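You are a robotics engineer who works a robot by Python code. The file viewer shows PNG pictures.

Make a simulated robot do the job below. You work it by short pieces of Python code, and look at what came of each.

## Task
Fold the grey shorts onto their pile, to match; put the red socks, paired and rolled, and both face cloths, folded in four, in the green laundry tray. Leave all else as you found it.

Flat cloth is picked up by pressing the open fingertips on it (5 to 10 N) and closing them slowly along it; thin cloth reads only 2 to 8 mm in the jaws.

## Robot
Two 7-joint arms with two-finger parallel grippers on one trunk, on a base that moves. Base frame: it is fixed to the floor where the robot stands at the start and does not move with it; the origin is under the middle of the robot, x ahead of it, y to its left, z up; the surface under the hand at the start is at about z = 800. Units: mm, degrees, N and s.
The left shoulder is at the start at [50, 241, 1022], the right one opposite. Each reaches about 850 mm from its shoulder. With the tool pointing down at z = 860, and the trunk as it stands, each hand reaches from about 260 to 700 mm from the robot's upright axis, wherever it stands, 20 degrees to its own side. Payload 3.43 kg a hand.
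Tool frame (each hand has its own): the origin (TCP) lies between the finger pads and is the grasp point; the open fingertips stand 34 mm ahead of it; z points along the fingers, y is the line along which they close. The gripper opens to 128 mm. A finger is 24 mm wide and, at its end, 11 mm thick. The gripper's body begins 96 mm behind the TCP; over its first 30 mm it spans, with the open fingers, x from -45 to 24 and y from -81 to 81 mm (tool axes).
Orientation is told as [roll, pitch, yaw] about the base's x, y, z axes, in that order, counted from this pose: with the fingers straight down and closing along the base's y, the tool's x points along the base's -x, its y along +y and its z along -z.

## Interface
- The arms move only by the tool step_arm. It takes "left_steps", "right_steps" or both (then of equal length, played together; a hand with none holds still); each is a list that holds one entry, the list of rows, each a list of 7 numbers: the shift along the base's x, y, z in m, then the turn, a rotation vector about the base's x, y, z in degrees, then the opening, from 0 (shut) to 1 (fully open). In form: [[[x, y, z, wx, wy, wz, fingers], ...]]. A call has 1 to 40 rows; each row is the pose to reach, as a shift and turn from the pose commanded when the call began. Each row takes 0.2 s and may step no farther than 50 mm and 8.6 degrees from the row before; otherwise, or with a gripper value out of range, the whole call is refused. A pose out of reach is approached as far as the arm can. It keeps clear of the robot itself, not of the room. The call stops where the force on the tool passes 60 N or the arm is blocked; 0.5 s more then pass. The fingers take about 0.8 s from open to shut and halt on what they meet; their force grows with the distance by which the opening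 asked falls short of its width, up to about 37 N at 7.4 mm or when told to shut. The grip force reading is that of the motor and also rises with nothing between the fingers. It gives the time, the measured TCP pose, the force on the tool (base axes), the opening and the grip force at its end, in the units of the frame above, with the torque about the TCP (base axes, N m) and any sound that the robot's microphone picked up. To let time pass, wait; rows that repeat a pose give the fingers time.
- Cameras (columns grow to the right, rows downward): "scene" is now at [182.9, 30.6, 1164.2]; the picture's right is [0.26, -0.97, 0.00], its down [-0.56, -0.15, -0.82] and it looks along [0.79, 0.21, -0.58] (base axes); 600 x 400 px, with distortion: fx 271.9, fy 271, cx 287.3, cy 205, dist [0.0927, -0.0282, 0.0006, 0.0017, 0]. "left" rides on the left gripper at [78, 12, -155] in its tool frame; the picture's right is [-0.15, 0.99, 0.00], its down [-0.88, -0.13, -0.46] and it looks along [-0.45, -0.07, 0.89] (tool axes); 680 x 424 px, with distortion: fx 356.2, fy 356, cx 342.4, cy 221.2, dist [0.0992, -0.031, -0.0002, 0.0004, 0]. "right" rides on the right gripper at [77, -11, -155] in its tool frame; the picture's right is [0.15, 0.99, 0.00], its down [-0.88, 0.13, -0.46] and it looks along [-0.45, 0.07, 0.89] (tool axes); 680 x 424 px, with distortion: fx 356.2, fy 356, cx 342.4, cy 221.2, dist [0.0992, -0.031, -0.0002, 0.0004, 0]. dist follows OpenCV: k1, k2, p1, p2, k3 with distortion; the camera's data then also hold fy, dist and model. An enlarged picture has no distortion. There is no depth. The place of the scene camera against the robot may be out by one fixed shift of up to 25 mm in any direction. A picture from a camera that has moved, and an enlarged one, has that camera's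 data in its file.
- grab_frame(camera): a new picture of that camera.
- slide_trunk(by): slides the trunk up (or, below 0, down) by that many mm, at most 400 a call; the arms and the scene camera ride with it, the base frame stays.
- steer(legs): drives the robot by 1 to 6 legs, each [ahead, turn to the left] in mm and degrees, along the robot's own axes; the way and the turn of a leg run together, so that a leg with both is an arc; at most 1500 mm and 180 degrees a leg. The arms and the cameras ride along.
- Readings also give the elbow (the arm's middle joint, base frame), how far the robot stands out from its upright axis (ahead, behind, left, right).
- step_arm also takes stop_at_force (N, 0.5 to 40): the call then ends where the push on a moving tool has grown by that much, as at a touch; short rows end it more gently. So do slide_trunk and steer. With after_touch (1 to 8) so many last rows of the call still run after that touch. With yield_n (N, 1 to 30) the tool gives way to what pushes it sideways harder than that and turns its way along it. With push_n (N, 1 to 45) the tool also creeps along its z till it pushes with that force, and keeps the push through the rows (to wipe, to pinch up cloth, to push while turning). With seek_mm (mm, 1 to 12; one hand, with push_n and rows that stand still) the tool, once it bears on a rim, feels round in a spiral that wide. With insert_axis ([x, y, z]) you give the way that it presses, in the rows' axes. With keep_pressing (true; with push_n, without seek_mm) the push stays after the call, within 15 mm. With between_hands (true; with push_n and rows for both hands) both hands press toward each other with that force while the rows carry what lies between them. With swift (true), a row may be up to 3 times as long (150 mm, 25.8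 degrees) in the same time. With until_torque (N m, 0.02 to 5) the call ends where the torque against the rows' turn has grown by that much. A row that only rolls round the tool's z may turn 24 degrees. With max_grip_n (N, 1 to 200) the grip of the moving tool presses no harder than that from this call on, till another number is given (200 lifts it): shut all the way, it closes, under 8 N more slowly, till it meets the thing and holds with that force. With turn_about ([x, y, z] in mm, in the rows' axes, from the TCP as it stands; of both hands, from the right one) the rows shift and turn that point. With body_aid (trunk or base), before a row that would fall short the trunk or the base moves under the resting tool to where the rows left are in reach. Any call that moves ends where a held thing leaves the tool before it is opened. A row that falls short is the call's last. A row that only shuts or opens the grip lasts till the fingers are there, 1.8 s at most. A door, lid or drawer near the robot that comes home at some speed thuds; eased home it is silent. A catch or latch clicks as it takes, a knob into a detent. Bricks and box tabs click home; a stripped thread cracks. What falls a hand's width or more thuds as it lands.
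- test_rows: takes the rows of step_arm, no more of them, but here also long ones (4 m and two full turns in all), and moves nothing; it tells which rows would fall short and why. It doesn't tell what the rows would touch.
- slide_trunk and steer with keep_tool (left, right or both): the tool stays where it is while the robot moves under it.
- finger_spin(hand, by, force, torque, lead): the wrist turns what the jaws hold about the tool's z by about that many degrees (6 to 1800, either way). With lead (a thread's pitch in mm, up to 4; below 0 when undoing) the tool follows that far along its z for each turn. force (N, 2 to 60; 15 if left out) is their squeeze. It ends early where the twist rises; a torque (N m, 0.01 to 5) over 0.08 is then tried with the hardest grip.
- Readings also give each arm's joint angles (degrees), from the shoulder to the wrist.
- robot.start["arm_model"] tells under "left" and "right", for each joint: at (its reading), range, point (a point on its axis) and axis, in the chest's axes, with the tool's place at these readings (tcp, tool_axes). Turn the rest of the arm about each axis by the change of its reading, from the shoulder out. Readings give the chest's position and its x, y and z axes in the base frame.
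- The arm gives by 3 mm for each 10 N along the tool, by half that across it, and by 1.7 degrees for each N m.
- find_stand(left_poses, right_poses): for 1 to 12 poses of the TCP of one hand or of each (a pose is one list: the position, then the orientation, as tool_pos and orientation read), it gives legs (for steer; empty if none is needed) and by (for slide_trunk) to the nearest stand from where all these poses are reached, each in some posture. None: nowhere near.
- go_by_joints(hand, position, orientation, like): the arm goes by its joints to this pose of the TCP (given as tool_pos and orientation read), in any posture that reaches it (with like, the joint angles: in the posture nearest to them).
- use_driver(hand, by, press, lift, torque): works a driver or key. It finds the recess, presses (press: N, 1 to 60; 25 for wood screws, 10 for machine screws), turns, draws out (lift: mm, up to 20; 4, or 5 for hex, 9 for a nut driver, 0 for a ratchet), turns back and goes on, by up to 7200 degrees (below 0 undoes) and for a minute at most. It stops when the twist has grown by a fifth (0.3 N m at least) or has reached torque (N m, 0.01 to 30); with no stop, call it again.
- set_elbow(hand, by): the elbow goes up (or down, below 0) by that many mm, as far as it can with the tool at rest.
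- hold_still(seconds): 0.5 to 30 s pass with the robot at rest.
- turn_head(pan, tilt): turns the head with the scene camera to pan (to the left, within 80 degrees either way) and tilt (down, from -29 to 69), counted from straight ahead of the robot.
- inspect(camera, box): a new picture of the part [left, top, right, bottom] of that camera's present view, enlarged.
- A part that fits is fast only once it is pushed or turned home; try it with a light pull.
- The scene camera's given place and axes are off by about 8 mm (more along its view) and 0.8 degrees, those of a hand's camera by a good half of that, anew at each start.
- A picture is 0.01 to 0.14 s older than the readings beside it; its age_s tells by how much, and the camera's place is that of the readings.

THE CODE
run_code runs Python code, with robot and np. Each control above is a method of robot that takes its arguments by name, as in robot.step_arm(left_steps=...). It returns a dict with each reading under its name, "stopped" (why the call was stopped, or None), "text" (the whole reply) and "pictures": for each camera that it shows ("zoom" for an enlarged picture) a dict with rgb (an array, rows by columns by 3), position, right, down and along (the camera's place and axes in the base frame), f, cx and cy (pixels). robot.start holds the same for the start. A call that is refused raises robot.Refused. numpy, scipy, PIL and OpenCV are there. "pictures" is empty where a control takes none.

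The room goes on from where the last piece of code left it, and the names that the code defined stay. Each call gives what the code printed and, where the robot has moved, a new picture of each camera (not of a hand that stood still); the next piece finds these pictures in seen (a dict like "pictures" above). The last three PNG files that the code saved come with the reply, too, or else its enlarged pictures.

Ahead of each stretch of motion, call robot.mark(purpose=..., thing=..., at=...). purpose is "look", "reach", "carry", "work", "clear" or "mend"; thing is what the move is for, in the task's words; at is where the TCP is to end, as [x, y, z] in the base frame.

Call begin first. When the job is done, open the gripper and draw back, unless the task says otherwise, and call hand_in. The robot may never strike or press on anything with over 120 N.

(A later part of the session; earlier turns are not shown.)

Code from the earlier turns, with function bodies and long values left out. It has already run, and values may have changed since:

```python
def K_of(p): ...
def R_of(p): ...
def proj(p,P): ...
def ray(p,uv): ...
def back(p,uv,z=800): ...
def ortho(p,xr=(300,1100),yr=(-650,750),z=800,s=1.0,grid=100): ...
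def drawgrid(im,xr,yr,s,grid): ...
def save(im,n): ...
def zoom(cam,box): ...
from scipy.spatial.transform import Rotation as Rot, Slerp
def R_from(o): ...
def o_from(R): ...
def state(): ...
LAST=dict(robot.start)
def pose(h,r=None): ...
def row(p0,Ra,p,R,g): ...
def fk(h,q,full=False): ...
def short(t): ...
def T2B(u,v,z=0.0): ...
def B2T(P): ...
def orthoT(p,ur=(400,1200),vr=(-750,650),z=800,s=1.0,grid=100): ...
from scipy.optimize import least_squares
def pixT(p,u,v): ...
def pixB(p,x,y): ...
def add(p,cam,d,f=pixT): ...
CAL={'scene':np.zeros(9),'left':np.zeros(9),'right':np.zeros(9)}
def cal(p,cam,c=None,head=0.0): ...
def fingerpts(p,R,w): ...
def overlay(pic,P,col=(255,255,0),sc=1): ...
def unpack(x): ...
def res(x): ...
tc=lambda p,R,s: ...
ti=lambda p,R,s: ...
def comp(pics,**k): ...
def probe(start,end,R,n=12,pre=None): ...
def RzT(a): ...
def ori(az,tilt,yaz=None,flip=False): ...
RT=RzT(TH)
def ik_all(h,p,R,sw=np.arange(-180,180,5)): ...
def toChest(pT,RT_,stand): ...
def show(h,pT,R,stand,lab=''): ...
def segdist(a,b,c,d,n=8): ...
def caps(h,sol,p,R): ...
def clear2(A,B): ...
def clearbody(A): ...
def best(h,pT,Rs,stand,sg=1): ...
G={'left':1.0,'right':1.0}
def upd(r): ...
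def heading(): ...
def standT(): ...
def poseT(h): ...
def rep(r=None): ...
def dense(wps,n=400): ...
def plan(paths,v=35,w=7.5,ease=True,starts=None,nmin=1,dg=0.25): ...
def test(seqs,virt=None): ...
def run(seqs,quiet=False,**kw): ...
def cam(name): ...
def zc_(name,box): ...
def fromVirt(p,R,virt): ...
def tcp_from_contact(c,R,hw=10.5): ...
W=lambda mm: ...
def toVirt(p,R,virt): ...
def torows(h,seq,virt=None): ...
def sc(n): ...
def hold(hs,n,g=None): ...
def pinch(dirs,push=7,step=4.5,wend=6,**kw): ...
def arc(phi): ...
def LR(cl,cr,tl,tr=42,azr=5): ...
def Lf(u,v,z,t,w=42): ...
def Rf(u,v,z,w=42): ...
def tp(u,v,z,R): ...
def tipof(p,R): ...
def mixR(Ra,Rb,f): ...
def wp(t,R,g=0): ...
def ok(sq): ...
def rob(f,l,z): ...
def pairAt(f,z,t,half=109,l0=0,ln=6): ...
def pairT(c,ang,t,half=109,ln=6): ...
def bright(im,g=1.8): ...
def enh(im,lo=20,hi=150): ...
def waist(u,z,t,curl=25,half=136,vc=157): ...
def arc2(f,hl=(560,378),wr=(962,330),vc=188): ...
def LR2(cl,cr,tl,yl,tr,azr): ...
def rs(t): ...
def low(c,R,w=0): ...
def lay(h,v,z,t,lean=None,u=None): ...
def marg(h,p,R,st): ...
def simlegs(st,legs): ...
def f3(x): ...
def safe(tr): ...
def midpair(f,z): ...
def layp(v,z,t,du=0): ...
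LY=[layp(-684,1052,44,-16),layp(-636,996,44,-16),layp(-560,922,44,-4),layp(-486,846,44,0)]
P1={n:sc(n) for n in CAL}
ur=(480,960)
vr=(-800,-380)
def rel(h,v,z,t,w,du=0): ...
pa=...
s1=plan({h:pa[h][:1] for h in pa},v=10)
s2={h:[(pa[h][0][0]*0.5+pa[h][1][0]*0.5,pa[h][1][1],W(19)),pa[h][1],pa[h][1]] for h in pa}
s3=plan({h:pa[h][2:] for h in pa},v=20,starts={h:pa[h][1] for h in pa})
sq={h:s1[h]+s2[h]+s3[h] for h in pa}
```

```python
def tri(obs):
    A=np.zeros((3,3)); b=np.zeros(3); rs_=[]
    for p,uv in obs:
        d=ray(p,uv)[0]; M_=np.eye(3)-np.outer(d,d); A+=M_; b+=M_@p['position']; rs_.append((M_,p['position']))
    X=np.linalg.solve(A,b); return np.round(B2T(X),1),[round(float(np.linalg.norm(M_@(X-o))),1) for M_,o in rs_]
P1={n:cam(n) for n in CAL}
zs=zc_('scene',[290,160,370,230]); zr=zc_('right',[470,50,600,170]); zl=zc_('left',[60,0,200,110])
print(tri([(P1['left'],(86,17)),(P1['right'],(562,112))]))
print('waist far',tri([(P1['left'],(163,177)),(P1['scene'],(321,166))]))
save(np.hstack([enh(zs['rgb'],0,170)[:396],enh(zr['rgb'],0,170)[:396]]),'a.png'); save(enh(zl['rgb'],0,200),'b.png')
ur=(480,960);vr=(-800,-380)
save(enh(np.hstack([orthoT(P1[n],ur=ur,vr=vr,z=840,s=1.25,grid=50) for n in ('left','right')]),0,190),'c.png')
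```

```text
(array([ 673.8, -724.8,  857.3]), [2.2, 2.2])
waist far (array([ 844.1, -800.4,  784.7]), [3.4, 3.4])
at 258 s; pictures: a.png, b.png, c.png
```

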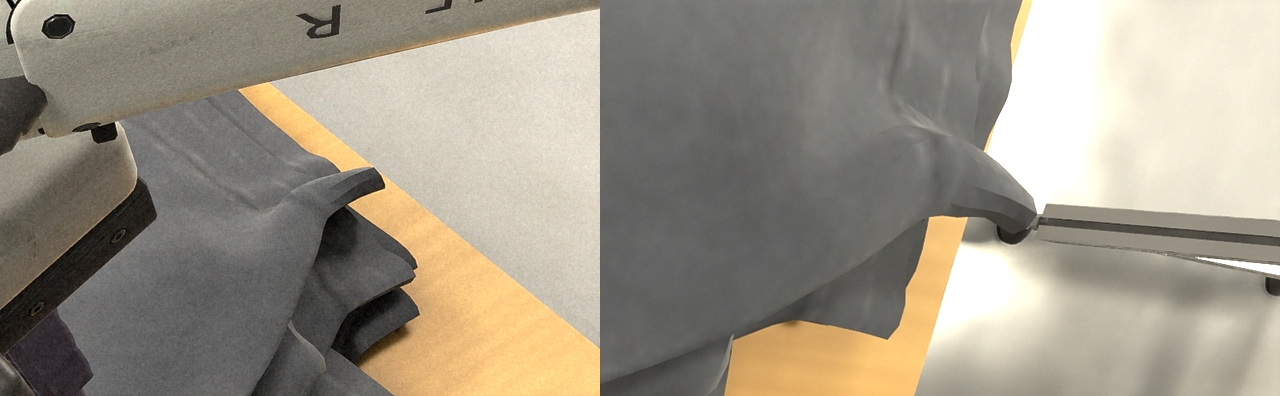

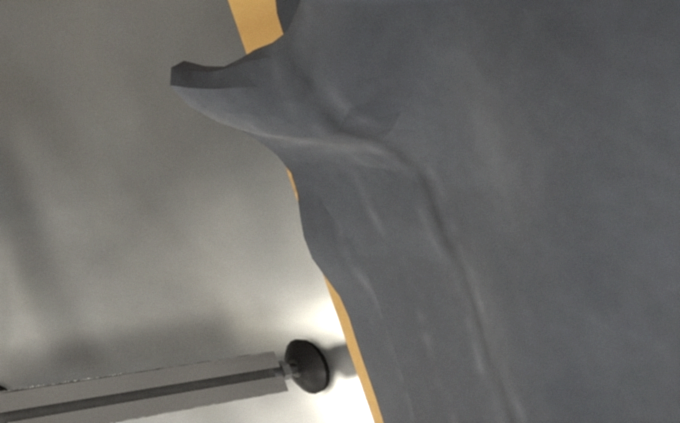

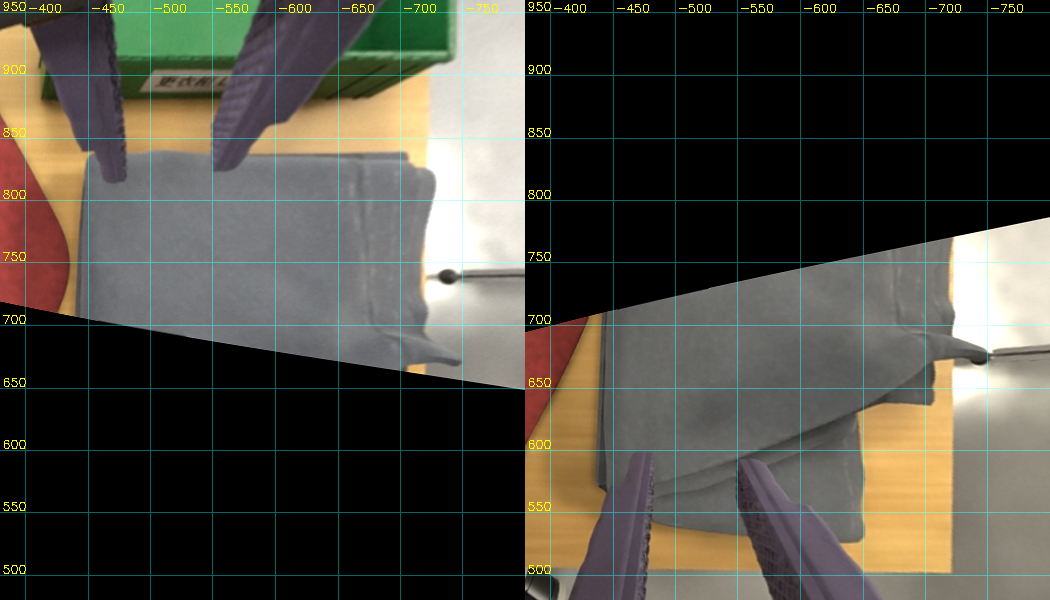

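```python
ur=(500,1000);vr=(-470,-100)
za=zc_('scene',[60,190,280,400])
save(np.hstack([drawgrid(comp([P1['scene'],za],ur=ur,vr=vr,z=803,s=1.4),ur,vr,1.4,50)]+[orthoT(P1[n],ur=ur,vr=vr,z=803,s=1.4,grid=50) for n in ('left','right')]),'a.png')
save(zc_('scene',[70,195,190,285])['rgb'],'b.png')
```

```text
at 258 s; pictures: a.png, b.png
```

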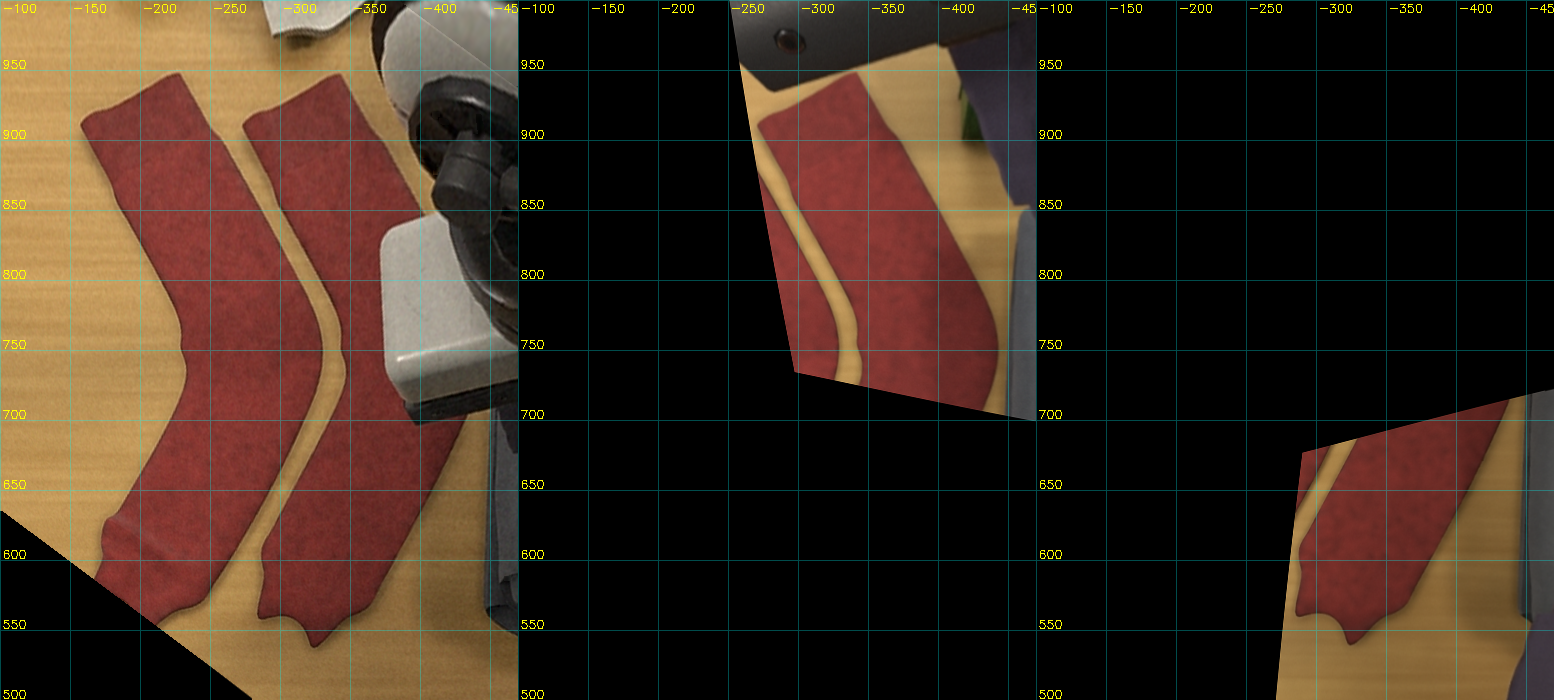

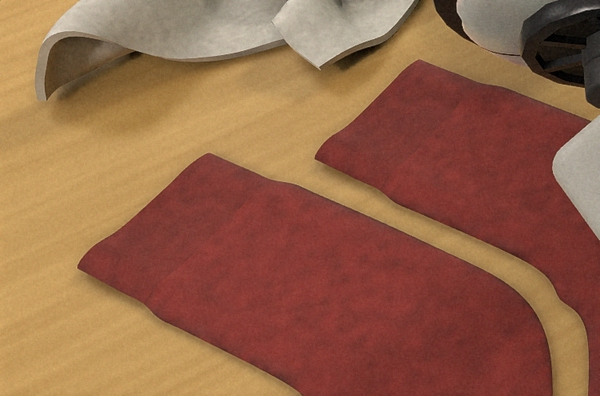

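```python
RcL=ori(0,0,208); RtR=ori(64,25,-26)
cC=np.array([898,-323,810.]); cT=np.array([589,-326,810.])
pa={'left':[wp([860,-380,920],ori(-90,8,160),W(44)),(low(cC+[0,0,45],RcL),RcL,W(44)),(low(cC,RcL),RcL,W(44))],
    'right':[wp([600,-390,915],ori(20,10,-55),W(44)),(tcp_from_contact(cT+[0,0,45],RtR),RtR,W(44)),(tcp_from_contact(cT,RtR),RtR,W(44))]}
sq=plan(pa,v=30,w=8.2)
dv=np.array([0,115,0]); iC=-19*np.array([np.cos(np.radians(28)),np.sin(np.radians(28)),0]); iT=19*np.array([np.cos(np.radians(26)),-np.sin(np.radians(26)),0])
RtR2=ori(64,35,-26)
print(test({'left':pa['left']+[(low(cC+iC+dv,RcL),RcL,0)],'right':pa['right']+[(tcp_from_contact(cT+iT+dv,RtR2),RtR2,0)]}))
robot.mark(purpose='reach',thing='red sock, cuff and toe',at=[float(x) for x in RT@sq['right'][-1][0]])
if ok(sq):
    r=run(sq,quiet=True)
    r=run(hold(('left','right'),5),push_n=7,insert_axis=[0,0,-1])
```

```text
every row is in reach
t=263.3 stand=[ 238.9 -220.8  -36.5  170.9]
  left tcp [ 898.1 -324.   836.3] tip [ 898.3 -323.9  802.3] tilt 0 az 46 yaz -152 F [-0.4  1.6  8.2] w 43.3 gf 0.1 q [92, 30, -124, 55, -69, 65, -6]
  right tcp [ 587.5 -330.4  837.9] tip [ 593.9 -317.4  807.1] tilt 25 az 64 yaz -26 F [-2.4 -0.3  6.5] w 44.0 gf 0.1 q [74, 10, -99, 98, -102, 56, -11]
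  TEXT: ["left joints allow a turn about the tool's z of: [160.0, -180.0]", "right joints allow a turn about the tool's z of: [210.0, -160.0]"]
at 263 s; pictures: scene, right, left
```

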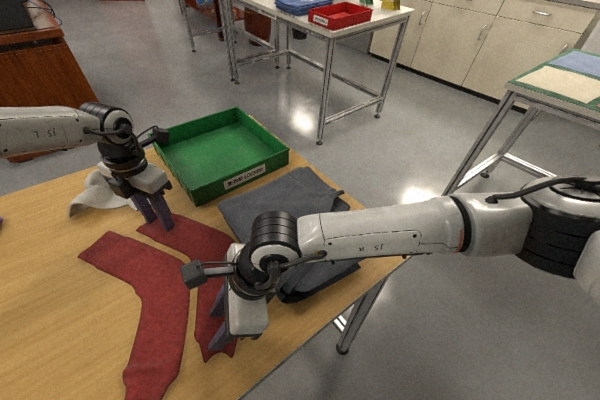

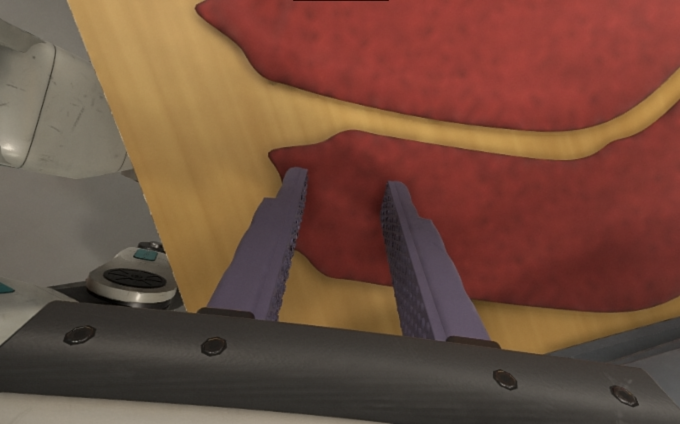

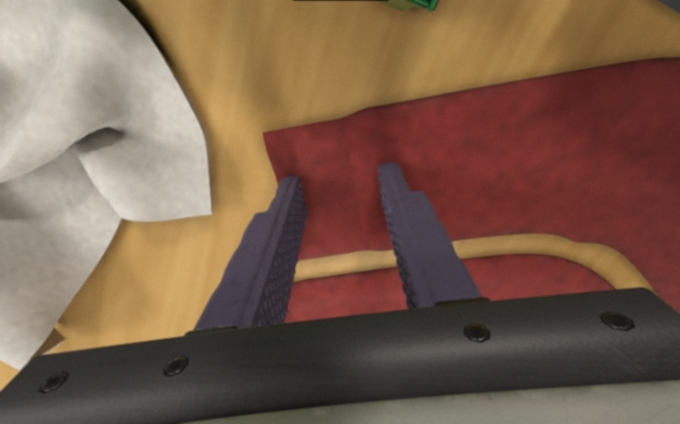

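```python
robot.mark(purpose='work',thing='red sock, pinch',at=[float(x) for x in RT@poseT('right')[0]])
r=pinch({'left':iC/19,'right':iT/19},push=7,step=5)
if min(LAST['left_gripper_width'],LAST['right_gripper_width'])>2:
    pL,RL=poseT('left'); pR,RR=poseT('right'); cR=tipof(pR,RR); cL=tipof(pL,RL)
    def st_(dv,dz,t): 
        R=ori(64,t,-26); return wp(cL+[0,dv,dz],RL),wp(cR+[0,dv+(t-25)*0.1,dz+(t-25)*0.15],R)
    M=[st_(10,35,26),st_(55,52,30),st_(100,30,34),st_(115,10,35)]
    sq=plan({'left':[m[0] for m in M],'right':[m[1] for m in M]},v=16)
    robot.mark(purpose='carry',thing='red sock, onto its mate',at=[float(x) for x in RT@sq['right'][-1][0]])
    if ok(sq): r=run(sq)
```

```text
t=265.6 stand=[ 238.9 -220.8  -36.5  170.7]
  left tcp [ 881.7 -332.5  836.3] tip [ 882.  -332.5  802.3] tilt 0 az -6 yaz -152 F [0.1 1.4 8.8] w 4.5 gf 4.6 q [93, 30, -124, 59, -70, 64, -2]
  right tcp [ 603.9 -338.   838. ] tip [ 610.1 -325.   807.2] tilt 25 az 64 yaz -26 F [-1.7  1.   7.2] w 2.9 gf 36.8 q [74, 9, -98, 93, -100, 56, -16]
  TEXT: ["left joints allow a turn about the tool's z of: [170.0, -180.0]", "right joints allow a turn about the tool's z of: [220.0, -150.0]"]
t=268.4 stand=[ 238.9 -220.8  -36.5  170.4]
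  left tcp [ 880.7 -217.1  842.1] tip [ 880.7 -217.   808.1] tilt 0 az 73 yaz -152 F [-0.5 -0.4  0.5] w 3.2 gf 37.1 q [98, 50, -125, 78, -78, 63, -3]
  right tcp [ 602.2 -227.8  843.7] tip [ 610.8 -210.2  815.8] tilt 35 az 64 yaz -26 F [-1.8  0.2  1.4] w 2.9 gf 36.8 q [69, 0, -98, 94, -110, 49, -4]
  TEXT: ["left joints allow a turn about the tool's z of: [170.0, -180.0]", "right joints allow a turn about the tool's z of: [200.0, -170.0]"]
at 268 s; pictures: scene, right, left
```

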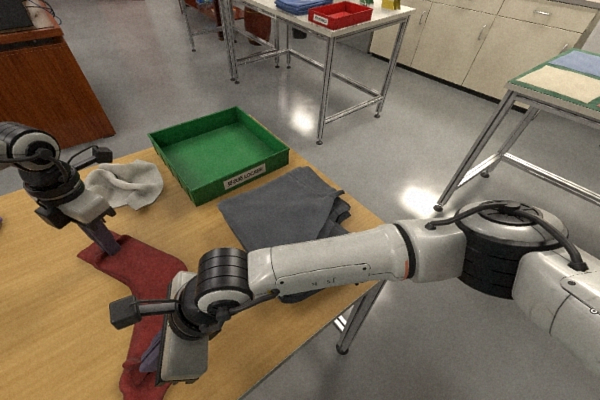

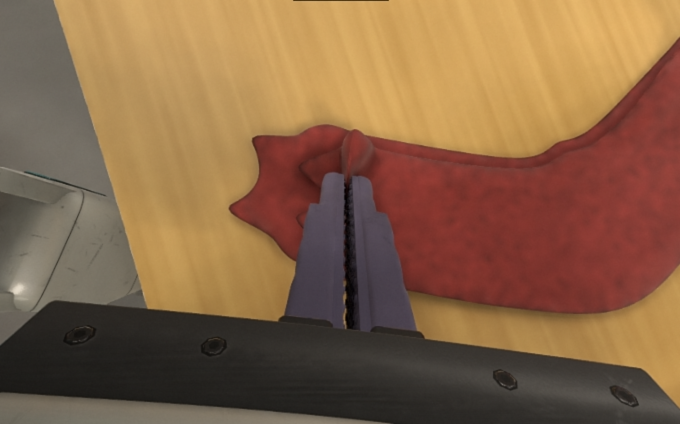

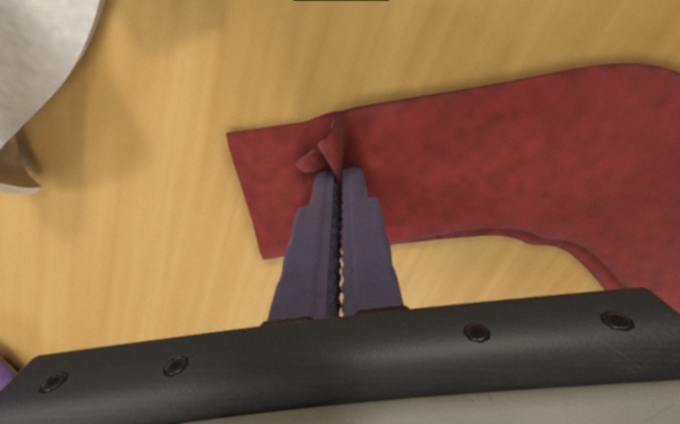

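```python
def unpinch(dirs,wend,zs,n=6):
    sq={}
    for h,d in dirs.items():
        p,R=poseT(h); p=p+np.array([0,0,zs[h]]); d=np.asarray(d,float)
        sq[h]=[(p,R,0)]+[(p+d*(w-4)/2,R,W(w)) for w in np.linspace(14,wend,n)]
        sq[h].append(sq[h][-1])
    return sq
sq=unpinch({'left':-iC/19,'right':-iT/19},46,{'left':-4.5,'right':-5.5})
robot.mark(purpose='work',thing='red socks, flatten the ends',at=[float(x) for x in RT@sq['right'][-1][0]])
r=run(sq)
```

```text
t=270.2 stand=[ 238.9 -220.8  -36.5  170.3]
  left tcp [ 897.9 -207.9  838.6] tip [ 898.  -207.8  804.6] tilt 0 az 28 yaz -152 F [-1.4 -1.1  2.5] w 46.3 gf 0.3 q [96, 50, -124, 73, -77, 64, -8]
  right tcp [ 582.4 -218.6  838.6] tip [ 591.1 -201.   810.8] tilt 35 az 64 yaz -26 F [0.3 0.9 4.1] w 45.9 gf 1.0 q [68, 0, -100, 98, -114, 49, 1]
  TEXT: ["left joints allow a turn about the tool's z of: [160.0, -180.0]", "right joints allow a turn about the tool's z of: [200.0, -190.0]"]
at 270 s; pictures: scene, right, left
```

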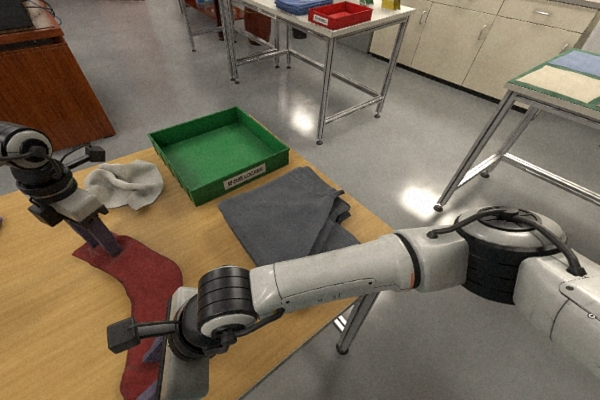

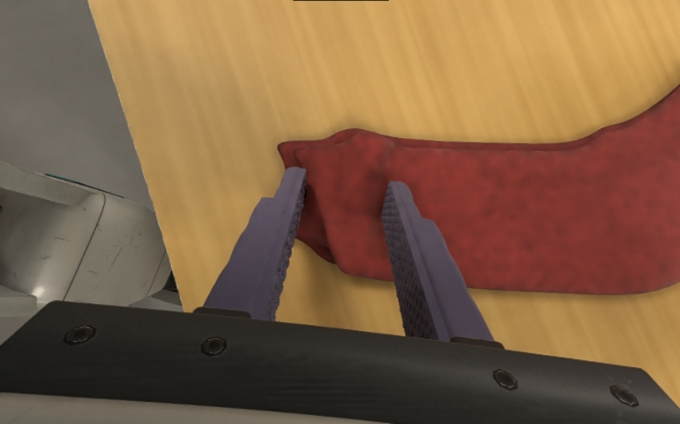

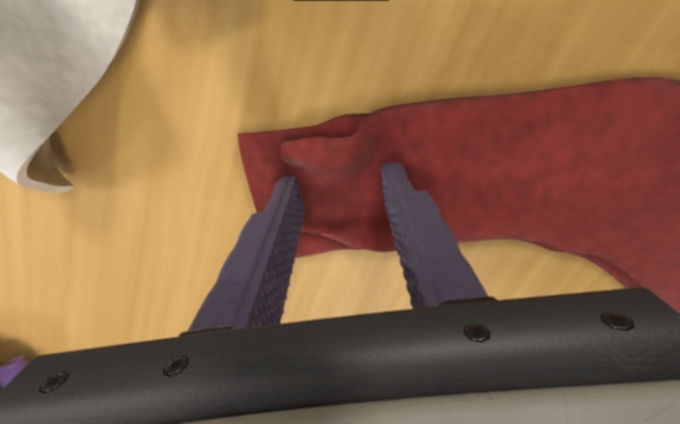

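```python
def mand(az,slope,c,psi,sgn_end=None):
    """right arm, straight wrist. az: forearm azimuth (robot frame), slope: tips down, c: elbow offset along axis, psi: elbow below"""
    a=np.array([np.cos(np.radians(az))*np.cos(np.radians(slope)),np.sin(np.radians(az))*np.cos(np.radians(slope)),-np.sin(np.radians(slope))])
    n=np.array([np.sin(np.radians(az)),-np.cos(np.radians(az)),0]); up=np.cross(n,a)
    rho=np.sqrt(310**2-c*c); d=(c*a+rho*(n*np.cos(np.radians(psi))-up*np.sin(np.radians(psi))))/310
    def f(q):
        tcp,Rt,pts,axs=fk('right',[*q,0,0,0],True)
        return np.r_[Rt[:,2]-a,(pts[2]-pts[1])/np.linalg.norm(pts[2]-pts[1])-d]
    q=least_squares(f,[60,15,-50,80]).x
    tcp,Rt=fk('right',[*q,0,0,0])
    # roll (j5+j7) that makes the closing axis horizontal
    ph=np.degrees(np.arctan2(Rt[2,1],Rt[2,0]))
    return q,tcp+34*a,a,ph%180
def chest2T(p):
    s=standT(); return RzT(s[2])@np.asarray(p,float)+np.array([s[0],s[1],1022.4+s[3]])
for az,sl,c,psi in ((70,0,60,45),(70,20,60,10),(70,20,60,25),(70,0,60,20),(70,0,60,0),(75,0,40,35),(75,20,90,10)):
    q,T,a,ph=mand(az,sl,c,psi)
    y=fk('right',[*q,ph,0,0])[1][:,1]
    print((az,sl,c,psi),np.round(q),'tip',np.round(T),'table',np.round(chest2T(T)),'ph',round(ph),'yz',np.round(y[2],2),'starts',round(ph-360),round(ph+180))
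```

```text
(70, 0, 60, 45) [ 46.   3. -76.  79.] tip [ 485.  292. -226.] table [ 803. -275.  966.] ph 45 yz -0.0 starts -315 225
(70, 20, 60, 10) [  77.   12. -105.   79.] tip [ 549.  207. -274.] table [ 803. -381.  918.] ph 80 yz 0.0 starts -280 260
(70, 20, 60, 25) [ 62.  15. -99.  79.] tip [ 516.  190. -349.] table [ 767. -375.  844.] ph 65 yz 0.0 starts -295 245
(70, 0, 60, 20) [ 70.   8. -83.  79.] tip [ 555.  267. -109.] table [ 844. -337. 1083.] ph 70 yz -0.0 starts -290 250
(70, 0, 60, 0) [ 90.   9. -90.  79.] tip [573. 260.   0.] table [ 854. -353. 1193.] ph 90 yz 0.0 starts -270 270
(75, 0, 40, 35) [ 55.   5. -81.  83.] tip [ 470.  299. -186.] table [ 794. -260. 1007.] ph 55 yz -0.0 starts -305 235
(75, 20, 90, 10) [  75.    2. -106.   73.] tip [ 506.  279. -283.] table [ 811. -298.  910.] ph 80 yz 0.0 starts -280 260
at 270 s; pictures: none, as the robot has not moved
```

```python
pL,RL=poseT('left'); pR,RR=poseT('right'); di=iC/19
sq={'left':[(pL+[0,0,6],RL,W(46)),(pL+di*6+[0,0,7],RL,W(62)),(pL+di*9+[0,0,6],RL,W(70)),(pL+di*9+[0,0,2],RL,W(70))]+[(pL+di*9+[0,0,2],RL,W(70))]*3}
sr=plan({'right':[(pR+[-5,-15,50],RR,W(56)),(pR+[20,-110,150],ori(50,55,-40),W(60))]},v=40,w=8.3,nmin=7); 
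n=len(sr['right']); sq['left']=(sq['left']+[sq['left'][-1]]*10)[:n]; sq['right']=sr['right']
robot.mark(purpose='reach',thing='red socks, both cuffs',at=[float(x) for x in RT@sq['left'][-1][0]])
if ok(sq):
    r=run(sq,quiet=True)
    r=run(hold(('left',),4),push_n=8,insert_axis=[0,0,-1],quiet=True)
    robot.mark(purpose='work',thing='red socks, pinch both cuffs',at=[float(x) for x in RT@poseT('left')[0]])
    r=pinch({'left':di},push=8,step=6,max_grip_n=18)
save(zc_('scene',[60,190,280,400])['rgb'],'a.png')
```

```text
t=276.2 stand=[ 238.9 -220.8  -36.6  170.1]
  left tcp [ 863.  -228.3  837.9] tip [ 863.2 -228.4  803.9] tilt 0 az -36 yaz -152 F [ 1.  -1.6  5.9] w 8.0 gf 19.2 q [97, 50, -124, 82, -81, 62, 1]
  right tcp [ 602.3 -328.8  988.4] tip [ 620.2 -307.5  968.9] tilt 55 az 50 yaz -40 F [-2.   0.2  0.6] w 59.8 gf 0.0 q [72, 27, -85, 118, -110, 40, 6]
  TEXT: ["left joints allow a turn about the tool's z of: [170.0, -170.0]"]
at 276 s; pictures: scene, right, left, a.png
```

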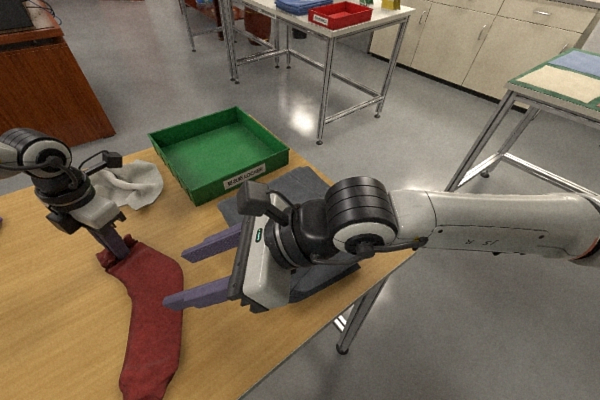

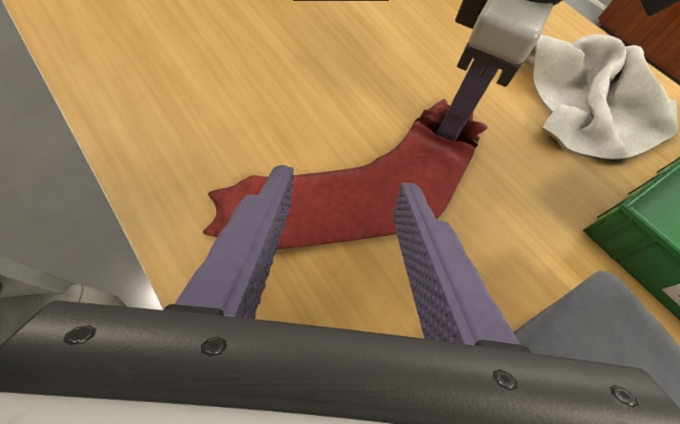

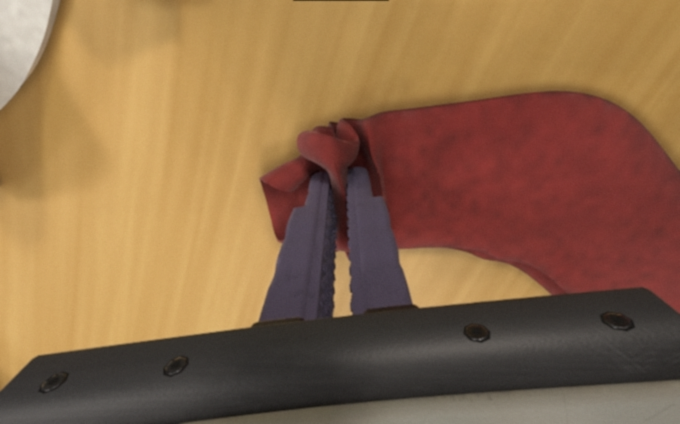

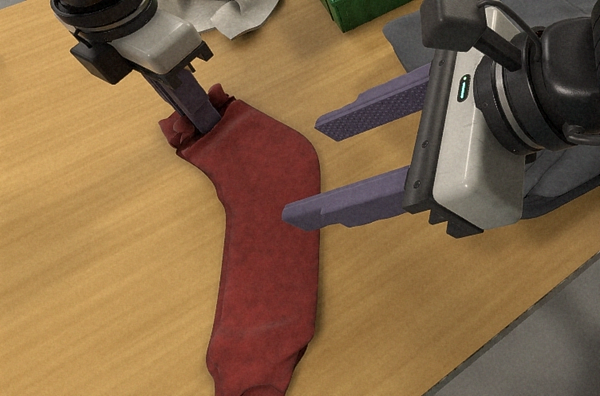

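```python
AZ=70+standT()[2]; print(AZ)
def RL_(t,yaw): return RzT(yaw)@ori(AZ-90,t,AZ-90)
pa={'left':[wp([815,-240,940],RL_(8,-85)),wp([790,-235,1080],RL_(22,-55)),wp([800,-240,1200],RL_(36,-25)),wp([825,-255,1305],RL_(48,0))]}
sq=plan(pa,v=28)
robot.mark(purpose='carry',thing='red socks, hang them for rolling',at=[float(x) for x in RT@sq['left'][-1][0]])
if ok(sq):
    r=run(sq)
    r=upd(robot.turn_head(pan=33,tilt=28))
```

```text
33.4
t=280.6 stand=[ 238.9 -220.7  -36.5  170.6]
  left tcp [ 810.7 -232.3 1323.6] tip [ 824.2 -253.6 1300.9] tilt 48 az -58 yaz -57 F [-2.2  0.4  0.1] w 7.6 gf 16.9 q [148, 71, -102, 102, -72, 81, 105]
  right tcp [ 602.8 -328.4  988.3] tip [ 620.7 -307.1  968.8] tilt 55 az 50 yaz -40 F [-1.9  0.2  0.5] w 59.8 gf 0.1 q [72, 27, -85, 118, -110, 40, 6]
  TEXT: ["left joints allow a turn about the tool's z of: [280.0, -70.0]"]
at 282 s; pictures: scene, left
```

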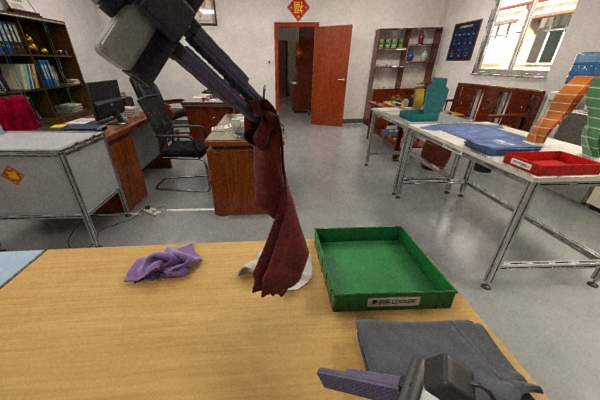

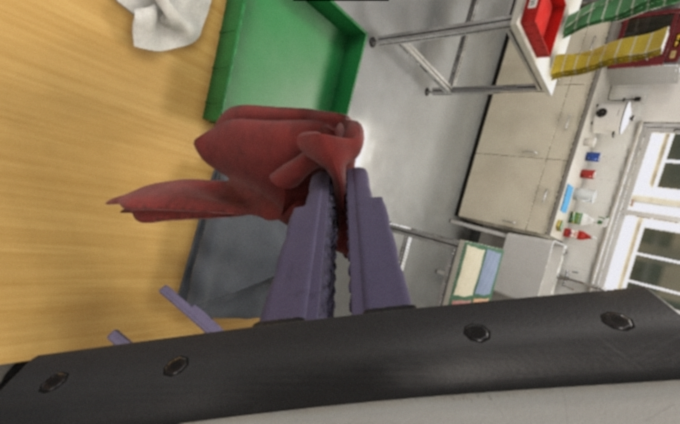

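```python
zs=zc_('scene',[220,85,340,305]); zl=zc_('left',[90,90,400,270]); pl=cam('left'); ps=cam('scene')
print(zs['rgb'].shape)
zs1=zc_('scene',[225,190,325,305]); zs2=zc_('scene',[225,90,325,225])
save(np.hstack([enh(zs2['rgb'],0,140),enh(zs1['rgb'],0,140)]) if zs1['rgb'].shape[0]==zs2['rgb'].shape[0] else enh(zs1['rgb'],0,140),'a.png'); save(enh(zl['rgb'],0,170),'b.png')
print(tri([(ps,(262,296)),(pl,(108,203))]),tri([(ps,(254,291)),(pl,(108,203))]),tri([(ps,(283,295)),(pl,(130,220))]))
```

```text
(396, 600, 3)
(array([ 758. , -242.8, 1007.3]), [7.1, 7.1]) (array([ 758.9, -234. , 1021.2]), [2.7, 2.7]) (array([ 745.4, -271.1, 1015.8]), [14.9, 14.9])
at 283 s; pictures: a.png, b.png
```

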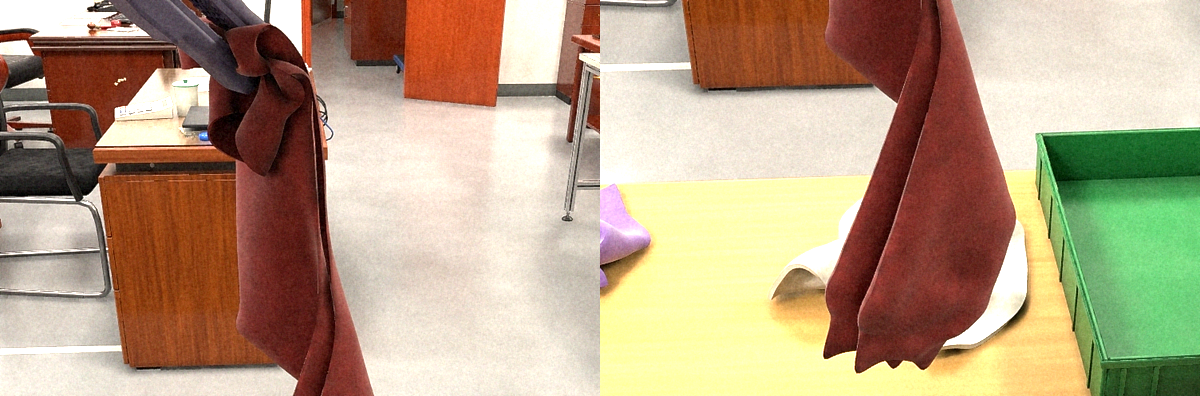

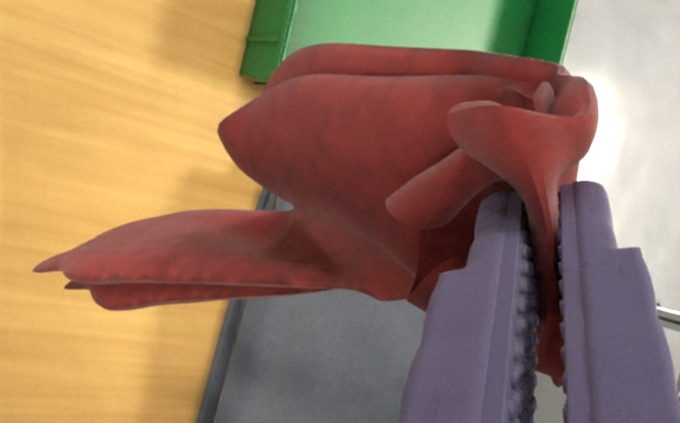

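```python
def chestpose():
    return np.array(LAST['chest position'],float),np.array(LAST['chest axes'],float).T
def fkB(h,q):
    c,Rc=chestpose(); p,R=fk(h,q); return c+Rc@p,Rc@R
for h in ('left','right'):
    p,R=fkB(h,LAST[h+'_joint angles']); pm,Rm=pose(h); print(h,np.round(p-pm,1),np.round(Rot.from_matrix(R@Rm.T).as_rotvec(degrees=True),2))
print(LAST['chest axes'],heading())
def gbj(h,q,quiet=False):
    p,R=fkB(h,q)
    r=upd(robot.go_by_joints(hand=h,position=[float(x) for x in p],orientation=[float(x) for x in o_from(R)],like=[float(x) for x in q]))
    if not quiet: rep(r)
    return r
qM,T,a,ph=mand(70,0,60,42); print(qM,chest2T(T),ph)
qS=np.r_[qM,-152,0,ph-360+152]; print(qS, np.round(RT.T@fkB('right',qS)[1],2))
def RLr(t,roll,az=-45): return ori(az,t,AZ-90)@RzT(roll)
pa={'left':[wp([880,-220,1290],RLr(40,65,-35))]}
print(np.round(pa['left'][0][1],2))
sq=plan(pa,v=15,w=6)
print(test(sq))
```

```text
left [-0.3 -0.5  0.6] [ 0.03 -0.09 -0.07]
right [ 0.3 -0.2  0.3] [ 0.04 -0.07  0.01]
[[0.9188, -0.3947, 0.0], [0.3947, 0.9188, 0.0], [0.0, 0.0, 1.0]] -23.7
[ 48.88874808   3.83759995 -76.74535163  78.79387301] [ 808.9368721  -284.18110108  978.94399848] 48.018335959403345
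[  48.88874808    3.83759995  -76.74535163   78.79387301 -152.
    0.         -159.98166404] [[ 0.   -0.56  0.83]
 [ 0.    0.83  0.56]
 [-1.   -0.    0.  ]]
[[ 0.6  -0.6   0.53]
 [-0.47 -0.8  -0.37]
 [ 0.64 -0.03 -0.77]]
every row is in reach
at 283 s; pictures: scene
```

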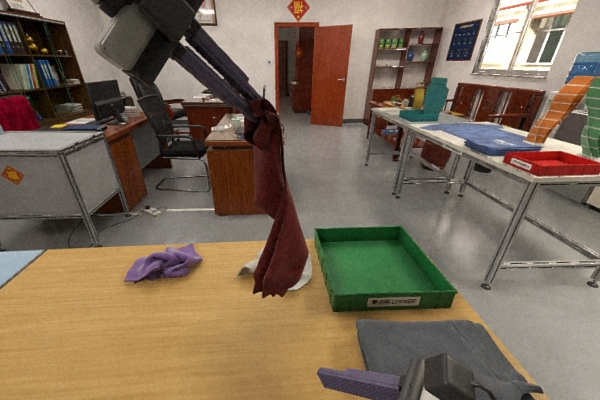

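```python
BODY=np.array([[x,y,z] for x in (-45,24) for y in (-85,85) for z in (-96,-150)]+[[x,y,z] for x in (60,105) for y in (-35,35) for z in (-135,-190)]+[[x,y,34] for x in (-12,12) for y in (-45,45)])
def jclear(h,q0,q1,n=30):
    m=1e9; tips=[]
    for t in np.linspace(0,1,n):
        p,R=fkB(h,np.array(q0)*(1-t)+np.array(q1)*t); P=B2T(p+BODY@R.T); tips.append(B2T(p+34*R[:,2]))
        top=np.where((P[:,1]<-425)&(P[:,0]>510),np.where(P[:,0]>890,872,858),803); m=min(m,(P[:,2]-top).min())
    return round(m),np.round(tips[::6])
print(jclear('right',LAST['right_joint angles'],qS))
robot.mark(purpose='reach',thing='red socks, toes',at=[float(x) for x in fkB('right',qS)[0]])
if ok(sq): r=run(sq,quiet=True)
if jclear('right',LAST['right_joint angles'],qS)[0]>25: r=gbj('right',qS)
```

```text
(16, array([[ 621., -307.,  969.],
       [ 682., -302.,  980.],
       [ 731., -298.,  988.],
       [ 769., -295.,  991.],
       [ 796., -290.,  987.]]))
at 286 s; pictures: scene, left
```

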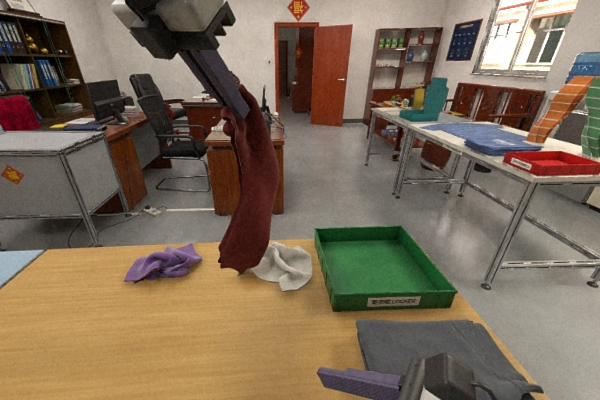

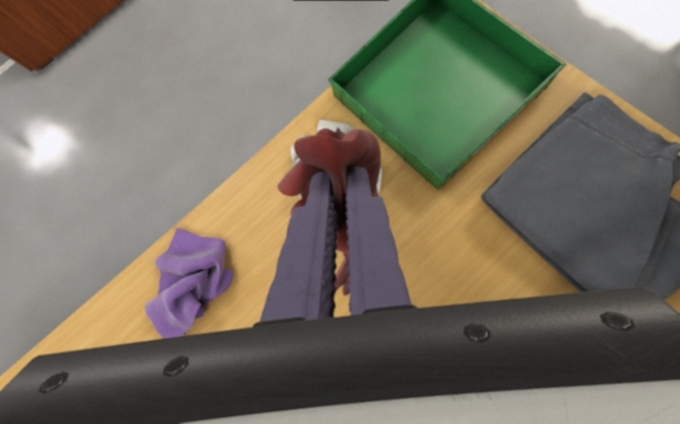

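```python
zs1=zc_('scene',[205,160,305,280]); zs2=zc_('scene',[205,70,305,200])
save(np.hstack([enh(zs2['rgb'],0,140),enh(zs1['rgb'],0,140)]),'a.png')
rep()
```

```text
t=286.3 stand=[ 238.9 -220.8  -36.5  170. ]
  left tcp [ 862.6 -207.9 1315.7] tip [ 880.6 -220.4 1289.7] tilt 40 az -35 yaz -127 F [-2.1  1.6  0.7] w 7.3 gf 16.1 q [147, 63, -105, 95, -83, 90, 28]
  right tcp [ 602.9 -328.5  988.3] tip [ 620.8 -307.2  968.8] tilt 55 az 50 yaz -40 F [-1.7  0.3  0.4] w 59.8 gf 0.2 q [72, 27, -85, 118, -110, 40, 6]
at 287 s; pictures: a.png
```

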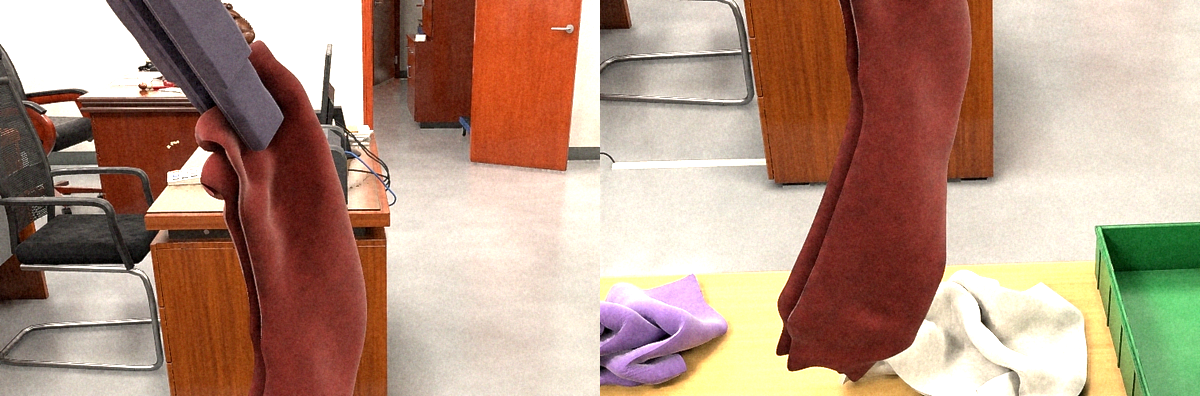

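```python
qM,T,a,ph=mand(70,0,60,36); print(qM,chest2T(T),ph)
qS=np.r_[qM,-150,0,ph-360+150]
c=jclear('right',LAST['right_joint angles'],qS); print(c[0])
robot.mark(purpose='reach',thing='red socks, toes',at=[float(x) for x in fkB('right',qS)[0]])
if c[0]>25: r=gbj('right',qS)
```

```text
[ 54.65447169   5.10799329 -78.361852    78.79454275] [ 820.56667873 -301.75620258 1004.39877332] 54.019571234944635
41
t=290.9 stand=[ 238.9 -220.8  -36.5  170.2]
  left tcp [ 862.4 -207.3 1316. ] tip [ 880.4 -219.9 1290. ] tilt 40 az -35 yaz -127 F [-1.   1.  -0.1] w 7.3 gf 16.6 q [147, 64, -105, 95, -83, 90, 29]
  right tcp [ 793.5 -318.1 1004.2] tip [ 821.7 -299.1 1004.2] tilt 90 az 34 yaz 124 F [-1.8  2.1  0.2] w 59.8 gf 0.1 q [55, 5, -79, 78, -156, 0, -150]
at 291 s; pictures: scene, right
```

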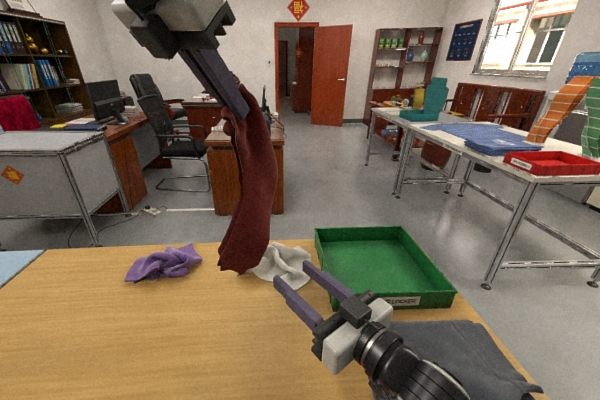

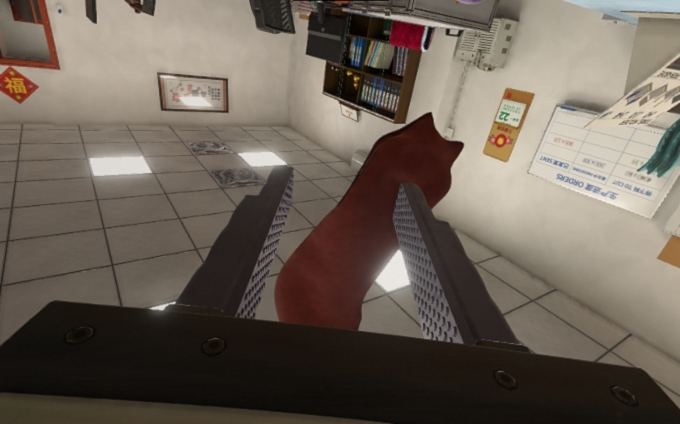

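```python
ps=cam('scene'); pr_=cam('right'); zs1=zc_('scene',[205,160,305,280]); zr=zc_('right',[260,90,490,340])
save(np.hstack([enh(zs1['rgb'],0,140),enh(zr['rgb'],0,140)[:396]]),'a.png')
for nm,a_,b_ in (('instep corner',(220,267),(464,143)),('tip',(240,274),(430,112)),('sole',(258,265),(378,140)),('heel',(278,185),(276,295))): print(nm,tri([(ps,a_),(pr_,b_)]))
p,R=poseT('right')
for tot in (330,480,620):
    rows=[[0,0,0,*[float(x) for x in (RT@R[:,2])*a_],0.0] for a_ in np.linspace(0,tot,28)[1:]]
    print(tot,robot.test_rows(right_steps=[rows])['text'])
```

```text
instep corner (array([ 854.7, -160.6,  992.9]), [3.5, 3.5])
tip (array([ 861.4, -199.7,  968.9]), [1.0, 1.0])
sole (array([ 865.6, -239.3,  989. ]), [1.1, 1.1])
heel (array([ 911.6, -286.1, 1150.6]), [2.2, 2.2])
330 every row is in reach
480 every row is in reach
Traceback (most recent call last):
  File "code91", line 7, in <module>
    print(tot,robot.test_rows(right_steps=[rows])['text'])
              ~~~~~~~~~~~~~~~^^^^^^^^^^^^^^^^^^^^
Refused: 402.40064606822034 is not a number from -400 to 400
at 291 s; pictures: scene, a.png
```

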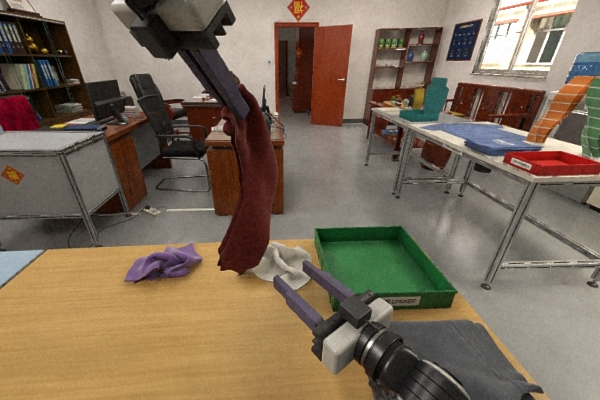

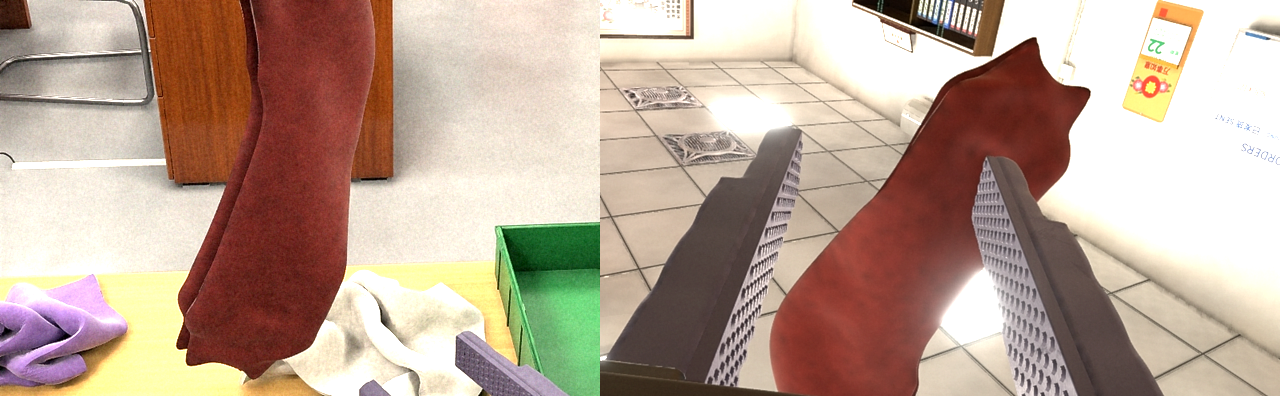

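```python
import inspect as _ins
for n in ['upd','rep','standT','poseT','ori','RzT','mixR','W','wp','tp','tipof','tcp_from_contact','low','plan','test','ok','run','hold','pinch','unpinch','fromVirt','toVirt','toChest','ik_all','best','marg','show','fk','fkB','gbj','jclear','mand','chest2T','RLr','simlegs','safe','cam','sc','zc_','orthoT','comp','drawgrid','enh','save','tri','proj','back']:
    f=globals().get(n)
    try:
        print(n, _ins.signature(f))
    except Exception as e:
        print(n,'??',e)
print(G, standT())
print(poseT('left')); print(poseT('right'))
```

```text
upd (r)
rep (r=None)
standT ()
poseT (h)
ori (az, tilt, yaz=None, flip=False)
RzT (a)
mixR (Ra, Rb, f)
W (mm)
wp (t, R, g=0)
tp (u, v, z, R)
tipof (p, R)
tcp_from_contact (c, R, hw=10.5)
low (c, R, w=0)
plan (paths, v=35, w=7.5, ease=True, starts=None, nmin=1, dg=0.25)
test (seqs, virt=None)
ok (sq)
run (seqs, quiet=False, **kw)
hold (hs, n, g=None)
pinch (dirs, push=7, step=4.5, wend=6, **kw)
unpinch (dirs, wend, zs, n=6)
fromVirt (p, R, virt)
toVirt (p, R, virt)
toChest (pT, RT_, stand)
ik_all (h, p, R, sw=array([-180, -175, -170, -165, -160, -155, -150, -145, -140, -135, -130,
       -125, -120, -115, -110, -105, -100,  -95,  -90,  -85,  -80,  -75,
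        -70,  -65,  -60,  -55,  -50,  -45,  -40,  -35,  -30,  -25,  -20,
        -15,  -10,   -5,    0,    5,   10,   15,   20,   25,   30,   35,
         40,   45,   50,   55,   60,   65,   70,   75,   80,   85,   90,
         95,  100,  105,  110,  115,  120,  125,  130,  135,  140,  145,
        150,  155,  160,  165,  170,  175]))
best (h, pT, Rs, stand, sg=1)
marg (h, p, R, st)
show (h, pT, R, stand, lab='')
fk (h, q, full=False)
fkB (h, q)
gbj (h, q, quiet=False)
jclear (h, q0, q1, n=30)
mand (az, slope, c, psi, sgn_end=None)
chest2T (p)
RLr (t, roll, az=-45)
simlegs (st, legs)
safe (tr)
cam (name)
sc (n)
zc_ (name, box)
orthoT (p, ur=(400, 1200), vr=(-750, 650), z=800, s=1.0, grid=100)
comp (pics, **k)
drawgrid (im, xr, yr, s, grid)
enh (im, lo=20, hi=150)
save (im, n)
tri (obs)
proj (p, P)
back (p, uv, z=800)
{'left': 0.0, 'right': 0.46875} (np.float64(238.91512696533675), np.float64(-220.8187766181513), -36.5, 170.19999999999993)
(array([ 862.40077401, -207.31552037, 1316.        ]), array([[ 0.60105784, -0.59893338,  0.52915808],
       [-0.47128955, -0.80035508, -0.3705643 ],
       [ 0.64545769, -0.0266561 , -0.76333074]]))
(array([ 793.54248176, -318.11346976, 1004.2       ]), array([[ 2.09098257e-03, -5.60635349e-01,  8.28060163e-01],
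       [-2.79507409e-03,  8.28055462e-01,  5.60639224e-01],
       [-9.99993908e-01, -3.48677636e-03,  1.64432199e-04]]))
at 291 s; pictures: none, as the robot has not moved
```

```python
ps=cam('scene'); pr=cam('right'); pl=cam('left')
print(type(ps), ps.keys() if hasattr(ps,'keys') else None)
save(ps['rgb'],'s.png'); save(pr['rgb'],'r.png'); save(pl['rgb'],'l.png')
import dis
print(LAST.keys())
print(LAST['text'] if 'text' in LAST else '')
```

```text
<class 'dict'> dict_keys(['position', 'right', 'down', 'along', 'f', 'cx', 'cy', 'fy', 'dist', 'model', 'age_s', 'rgb'])
dict_keys(['stopped', 'text', 'time', 'left_tool_pos', 'left_orientation', 'left_wrist_force', 'left_moment', 'left_gripper_width', 'left_gripper_force', 'left_joint angles', 'left_elbow', 'right_tool_pos', 'right_orientation', 'right_wrist_force', 'right_moment', 'right_gripper_width', 'right_gripper_force', 'right_joint angles', 'right_elbow', 'trunk travel left (down, up)', 'robot x, y, heading', 'stands out', 'chest position', 'chest axes', 'head pan, tilt', 'pictures', 'arm_model', "left joints allow a turn about the tool's z of", "right joints allow a turn about the tool's z of", 'left_mean force', 'right_mean force', 'left_still pressing with', 'left hand out of reach, approached as far as the arm can'])
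time: 0.0
left_tool_pos: [547.7, 296.0, 974.5]
left_orientation: [0.2, 0.0, 0.1]
left_wrist_force: [0.0, 0.0, 0.0]
left_moment: [0.0, 0.0, 0.0]
left_gripper_width: 128.0
left_gripper_force: 0.0
left_joint angles: [119.2, 37.0, -106.0, 65.5, -70.1, 101.6, -152.7]
left_elbow: [279.0, 413.0, 1144.0]
right_tool_pos: [555.8, -241.5, 1004.3]
right_orientation: [0.0, 0.0, 0.1]
right_wrist_force: [0.0, 0.0, 0.0]
right_moment: [0.0, 0.0, 0.0]
right_gripper_width: 128.0
right_gripper_force: 0.0
right_joint angles: [123.4, 27.3, -111.3, 58.9, -62.4, 101.2, -151.3]
right_elbow: [291.0, -367.0, 1173.0]
trunk travel left (down, up): [-194.0, 207.0]
robot x, y, heading: [-0.9, -0.2, -0.1]
stands out: [600.0, 280.0, 480.0, 440.0]
chest position: [0.0, -0.0, 1022.4]
chest axes: [[1.0, 0.0, 0.0], [0.0, 1.0, 0.0], [0.0, 0.0, 1.0]]
head pan, tilt: [15.2, 35.2]
at 291 s; pictures: s.png, r.png, l.png
```

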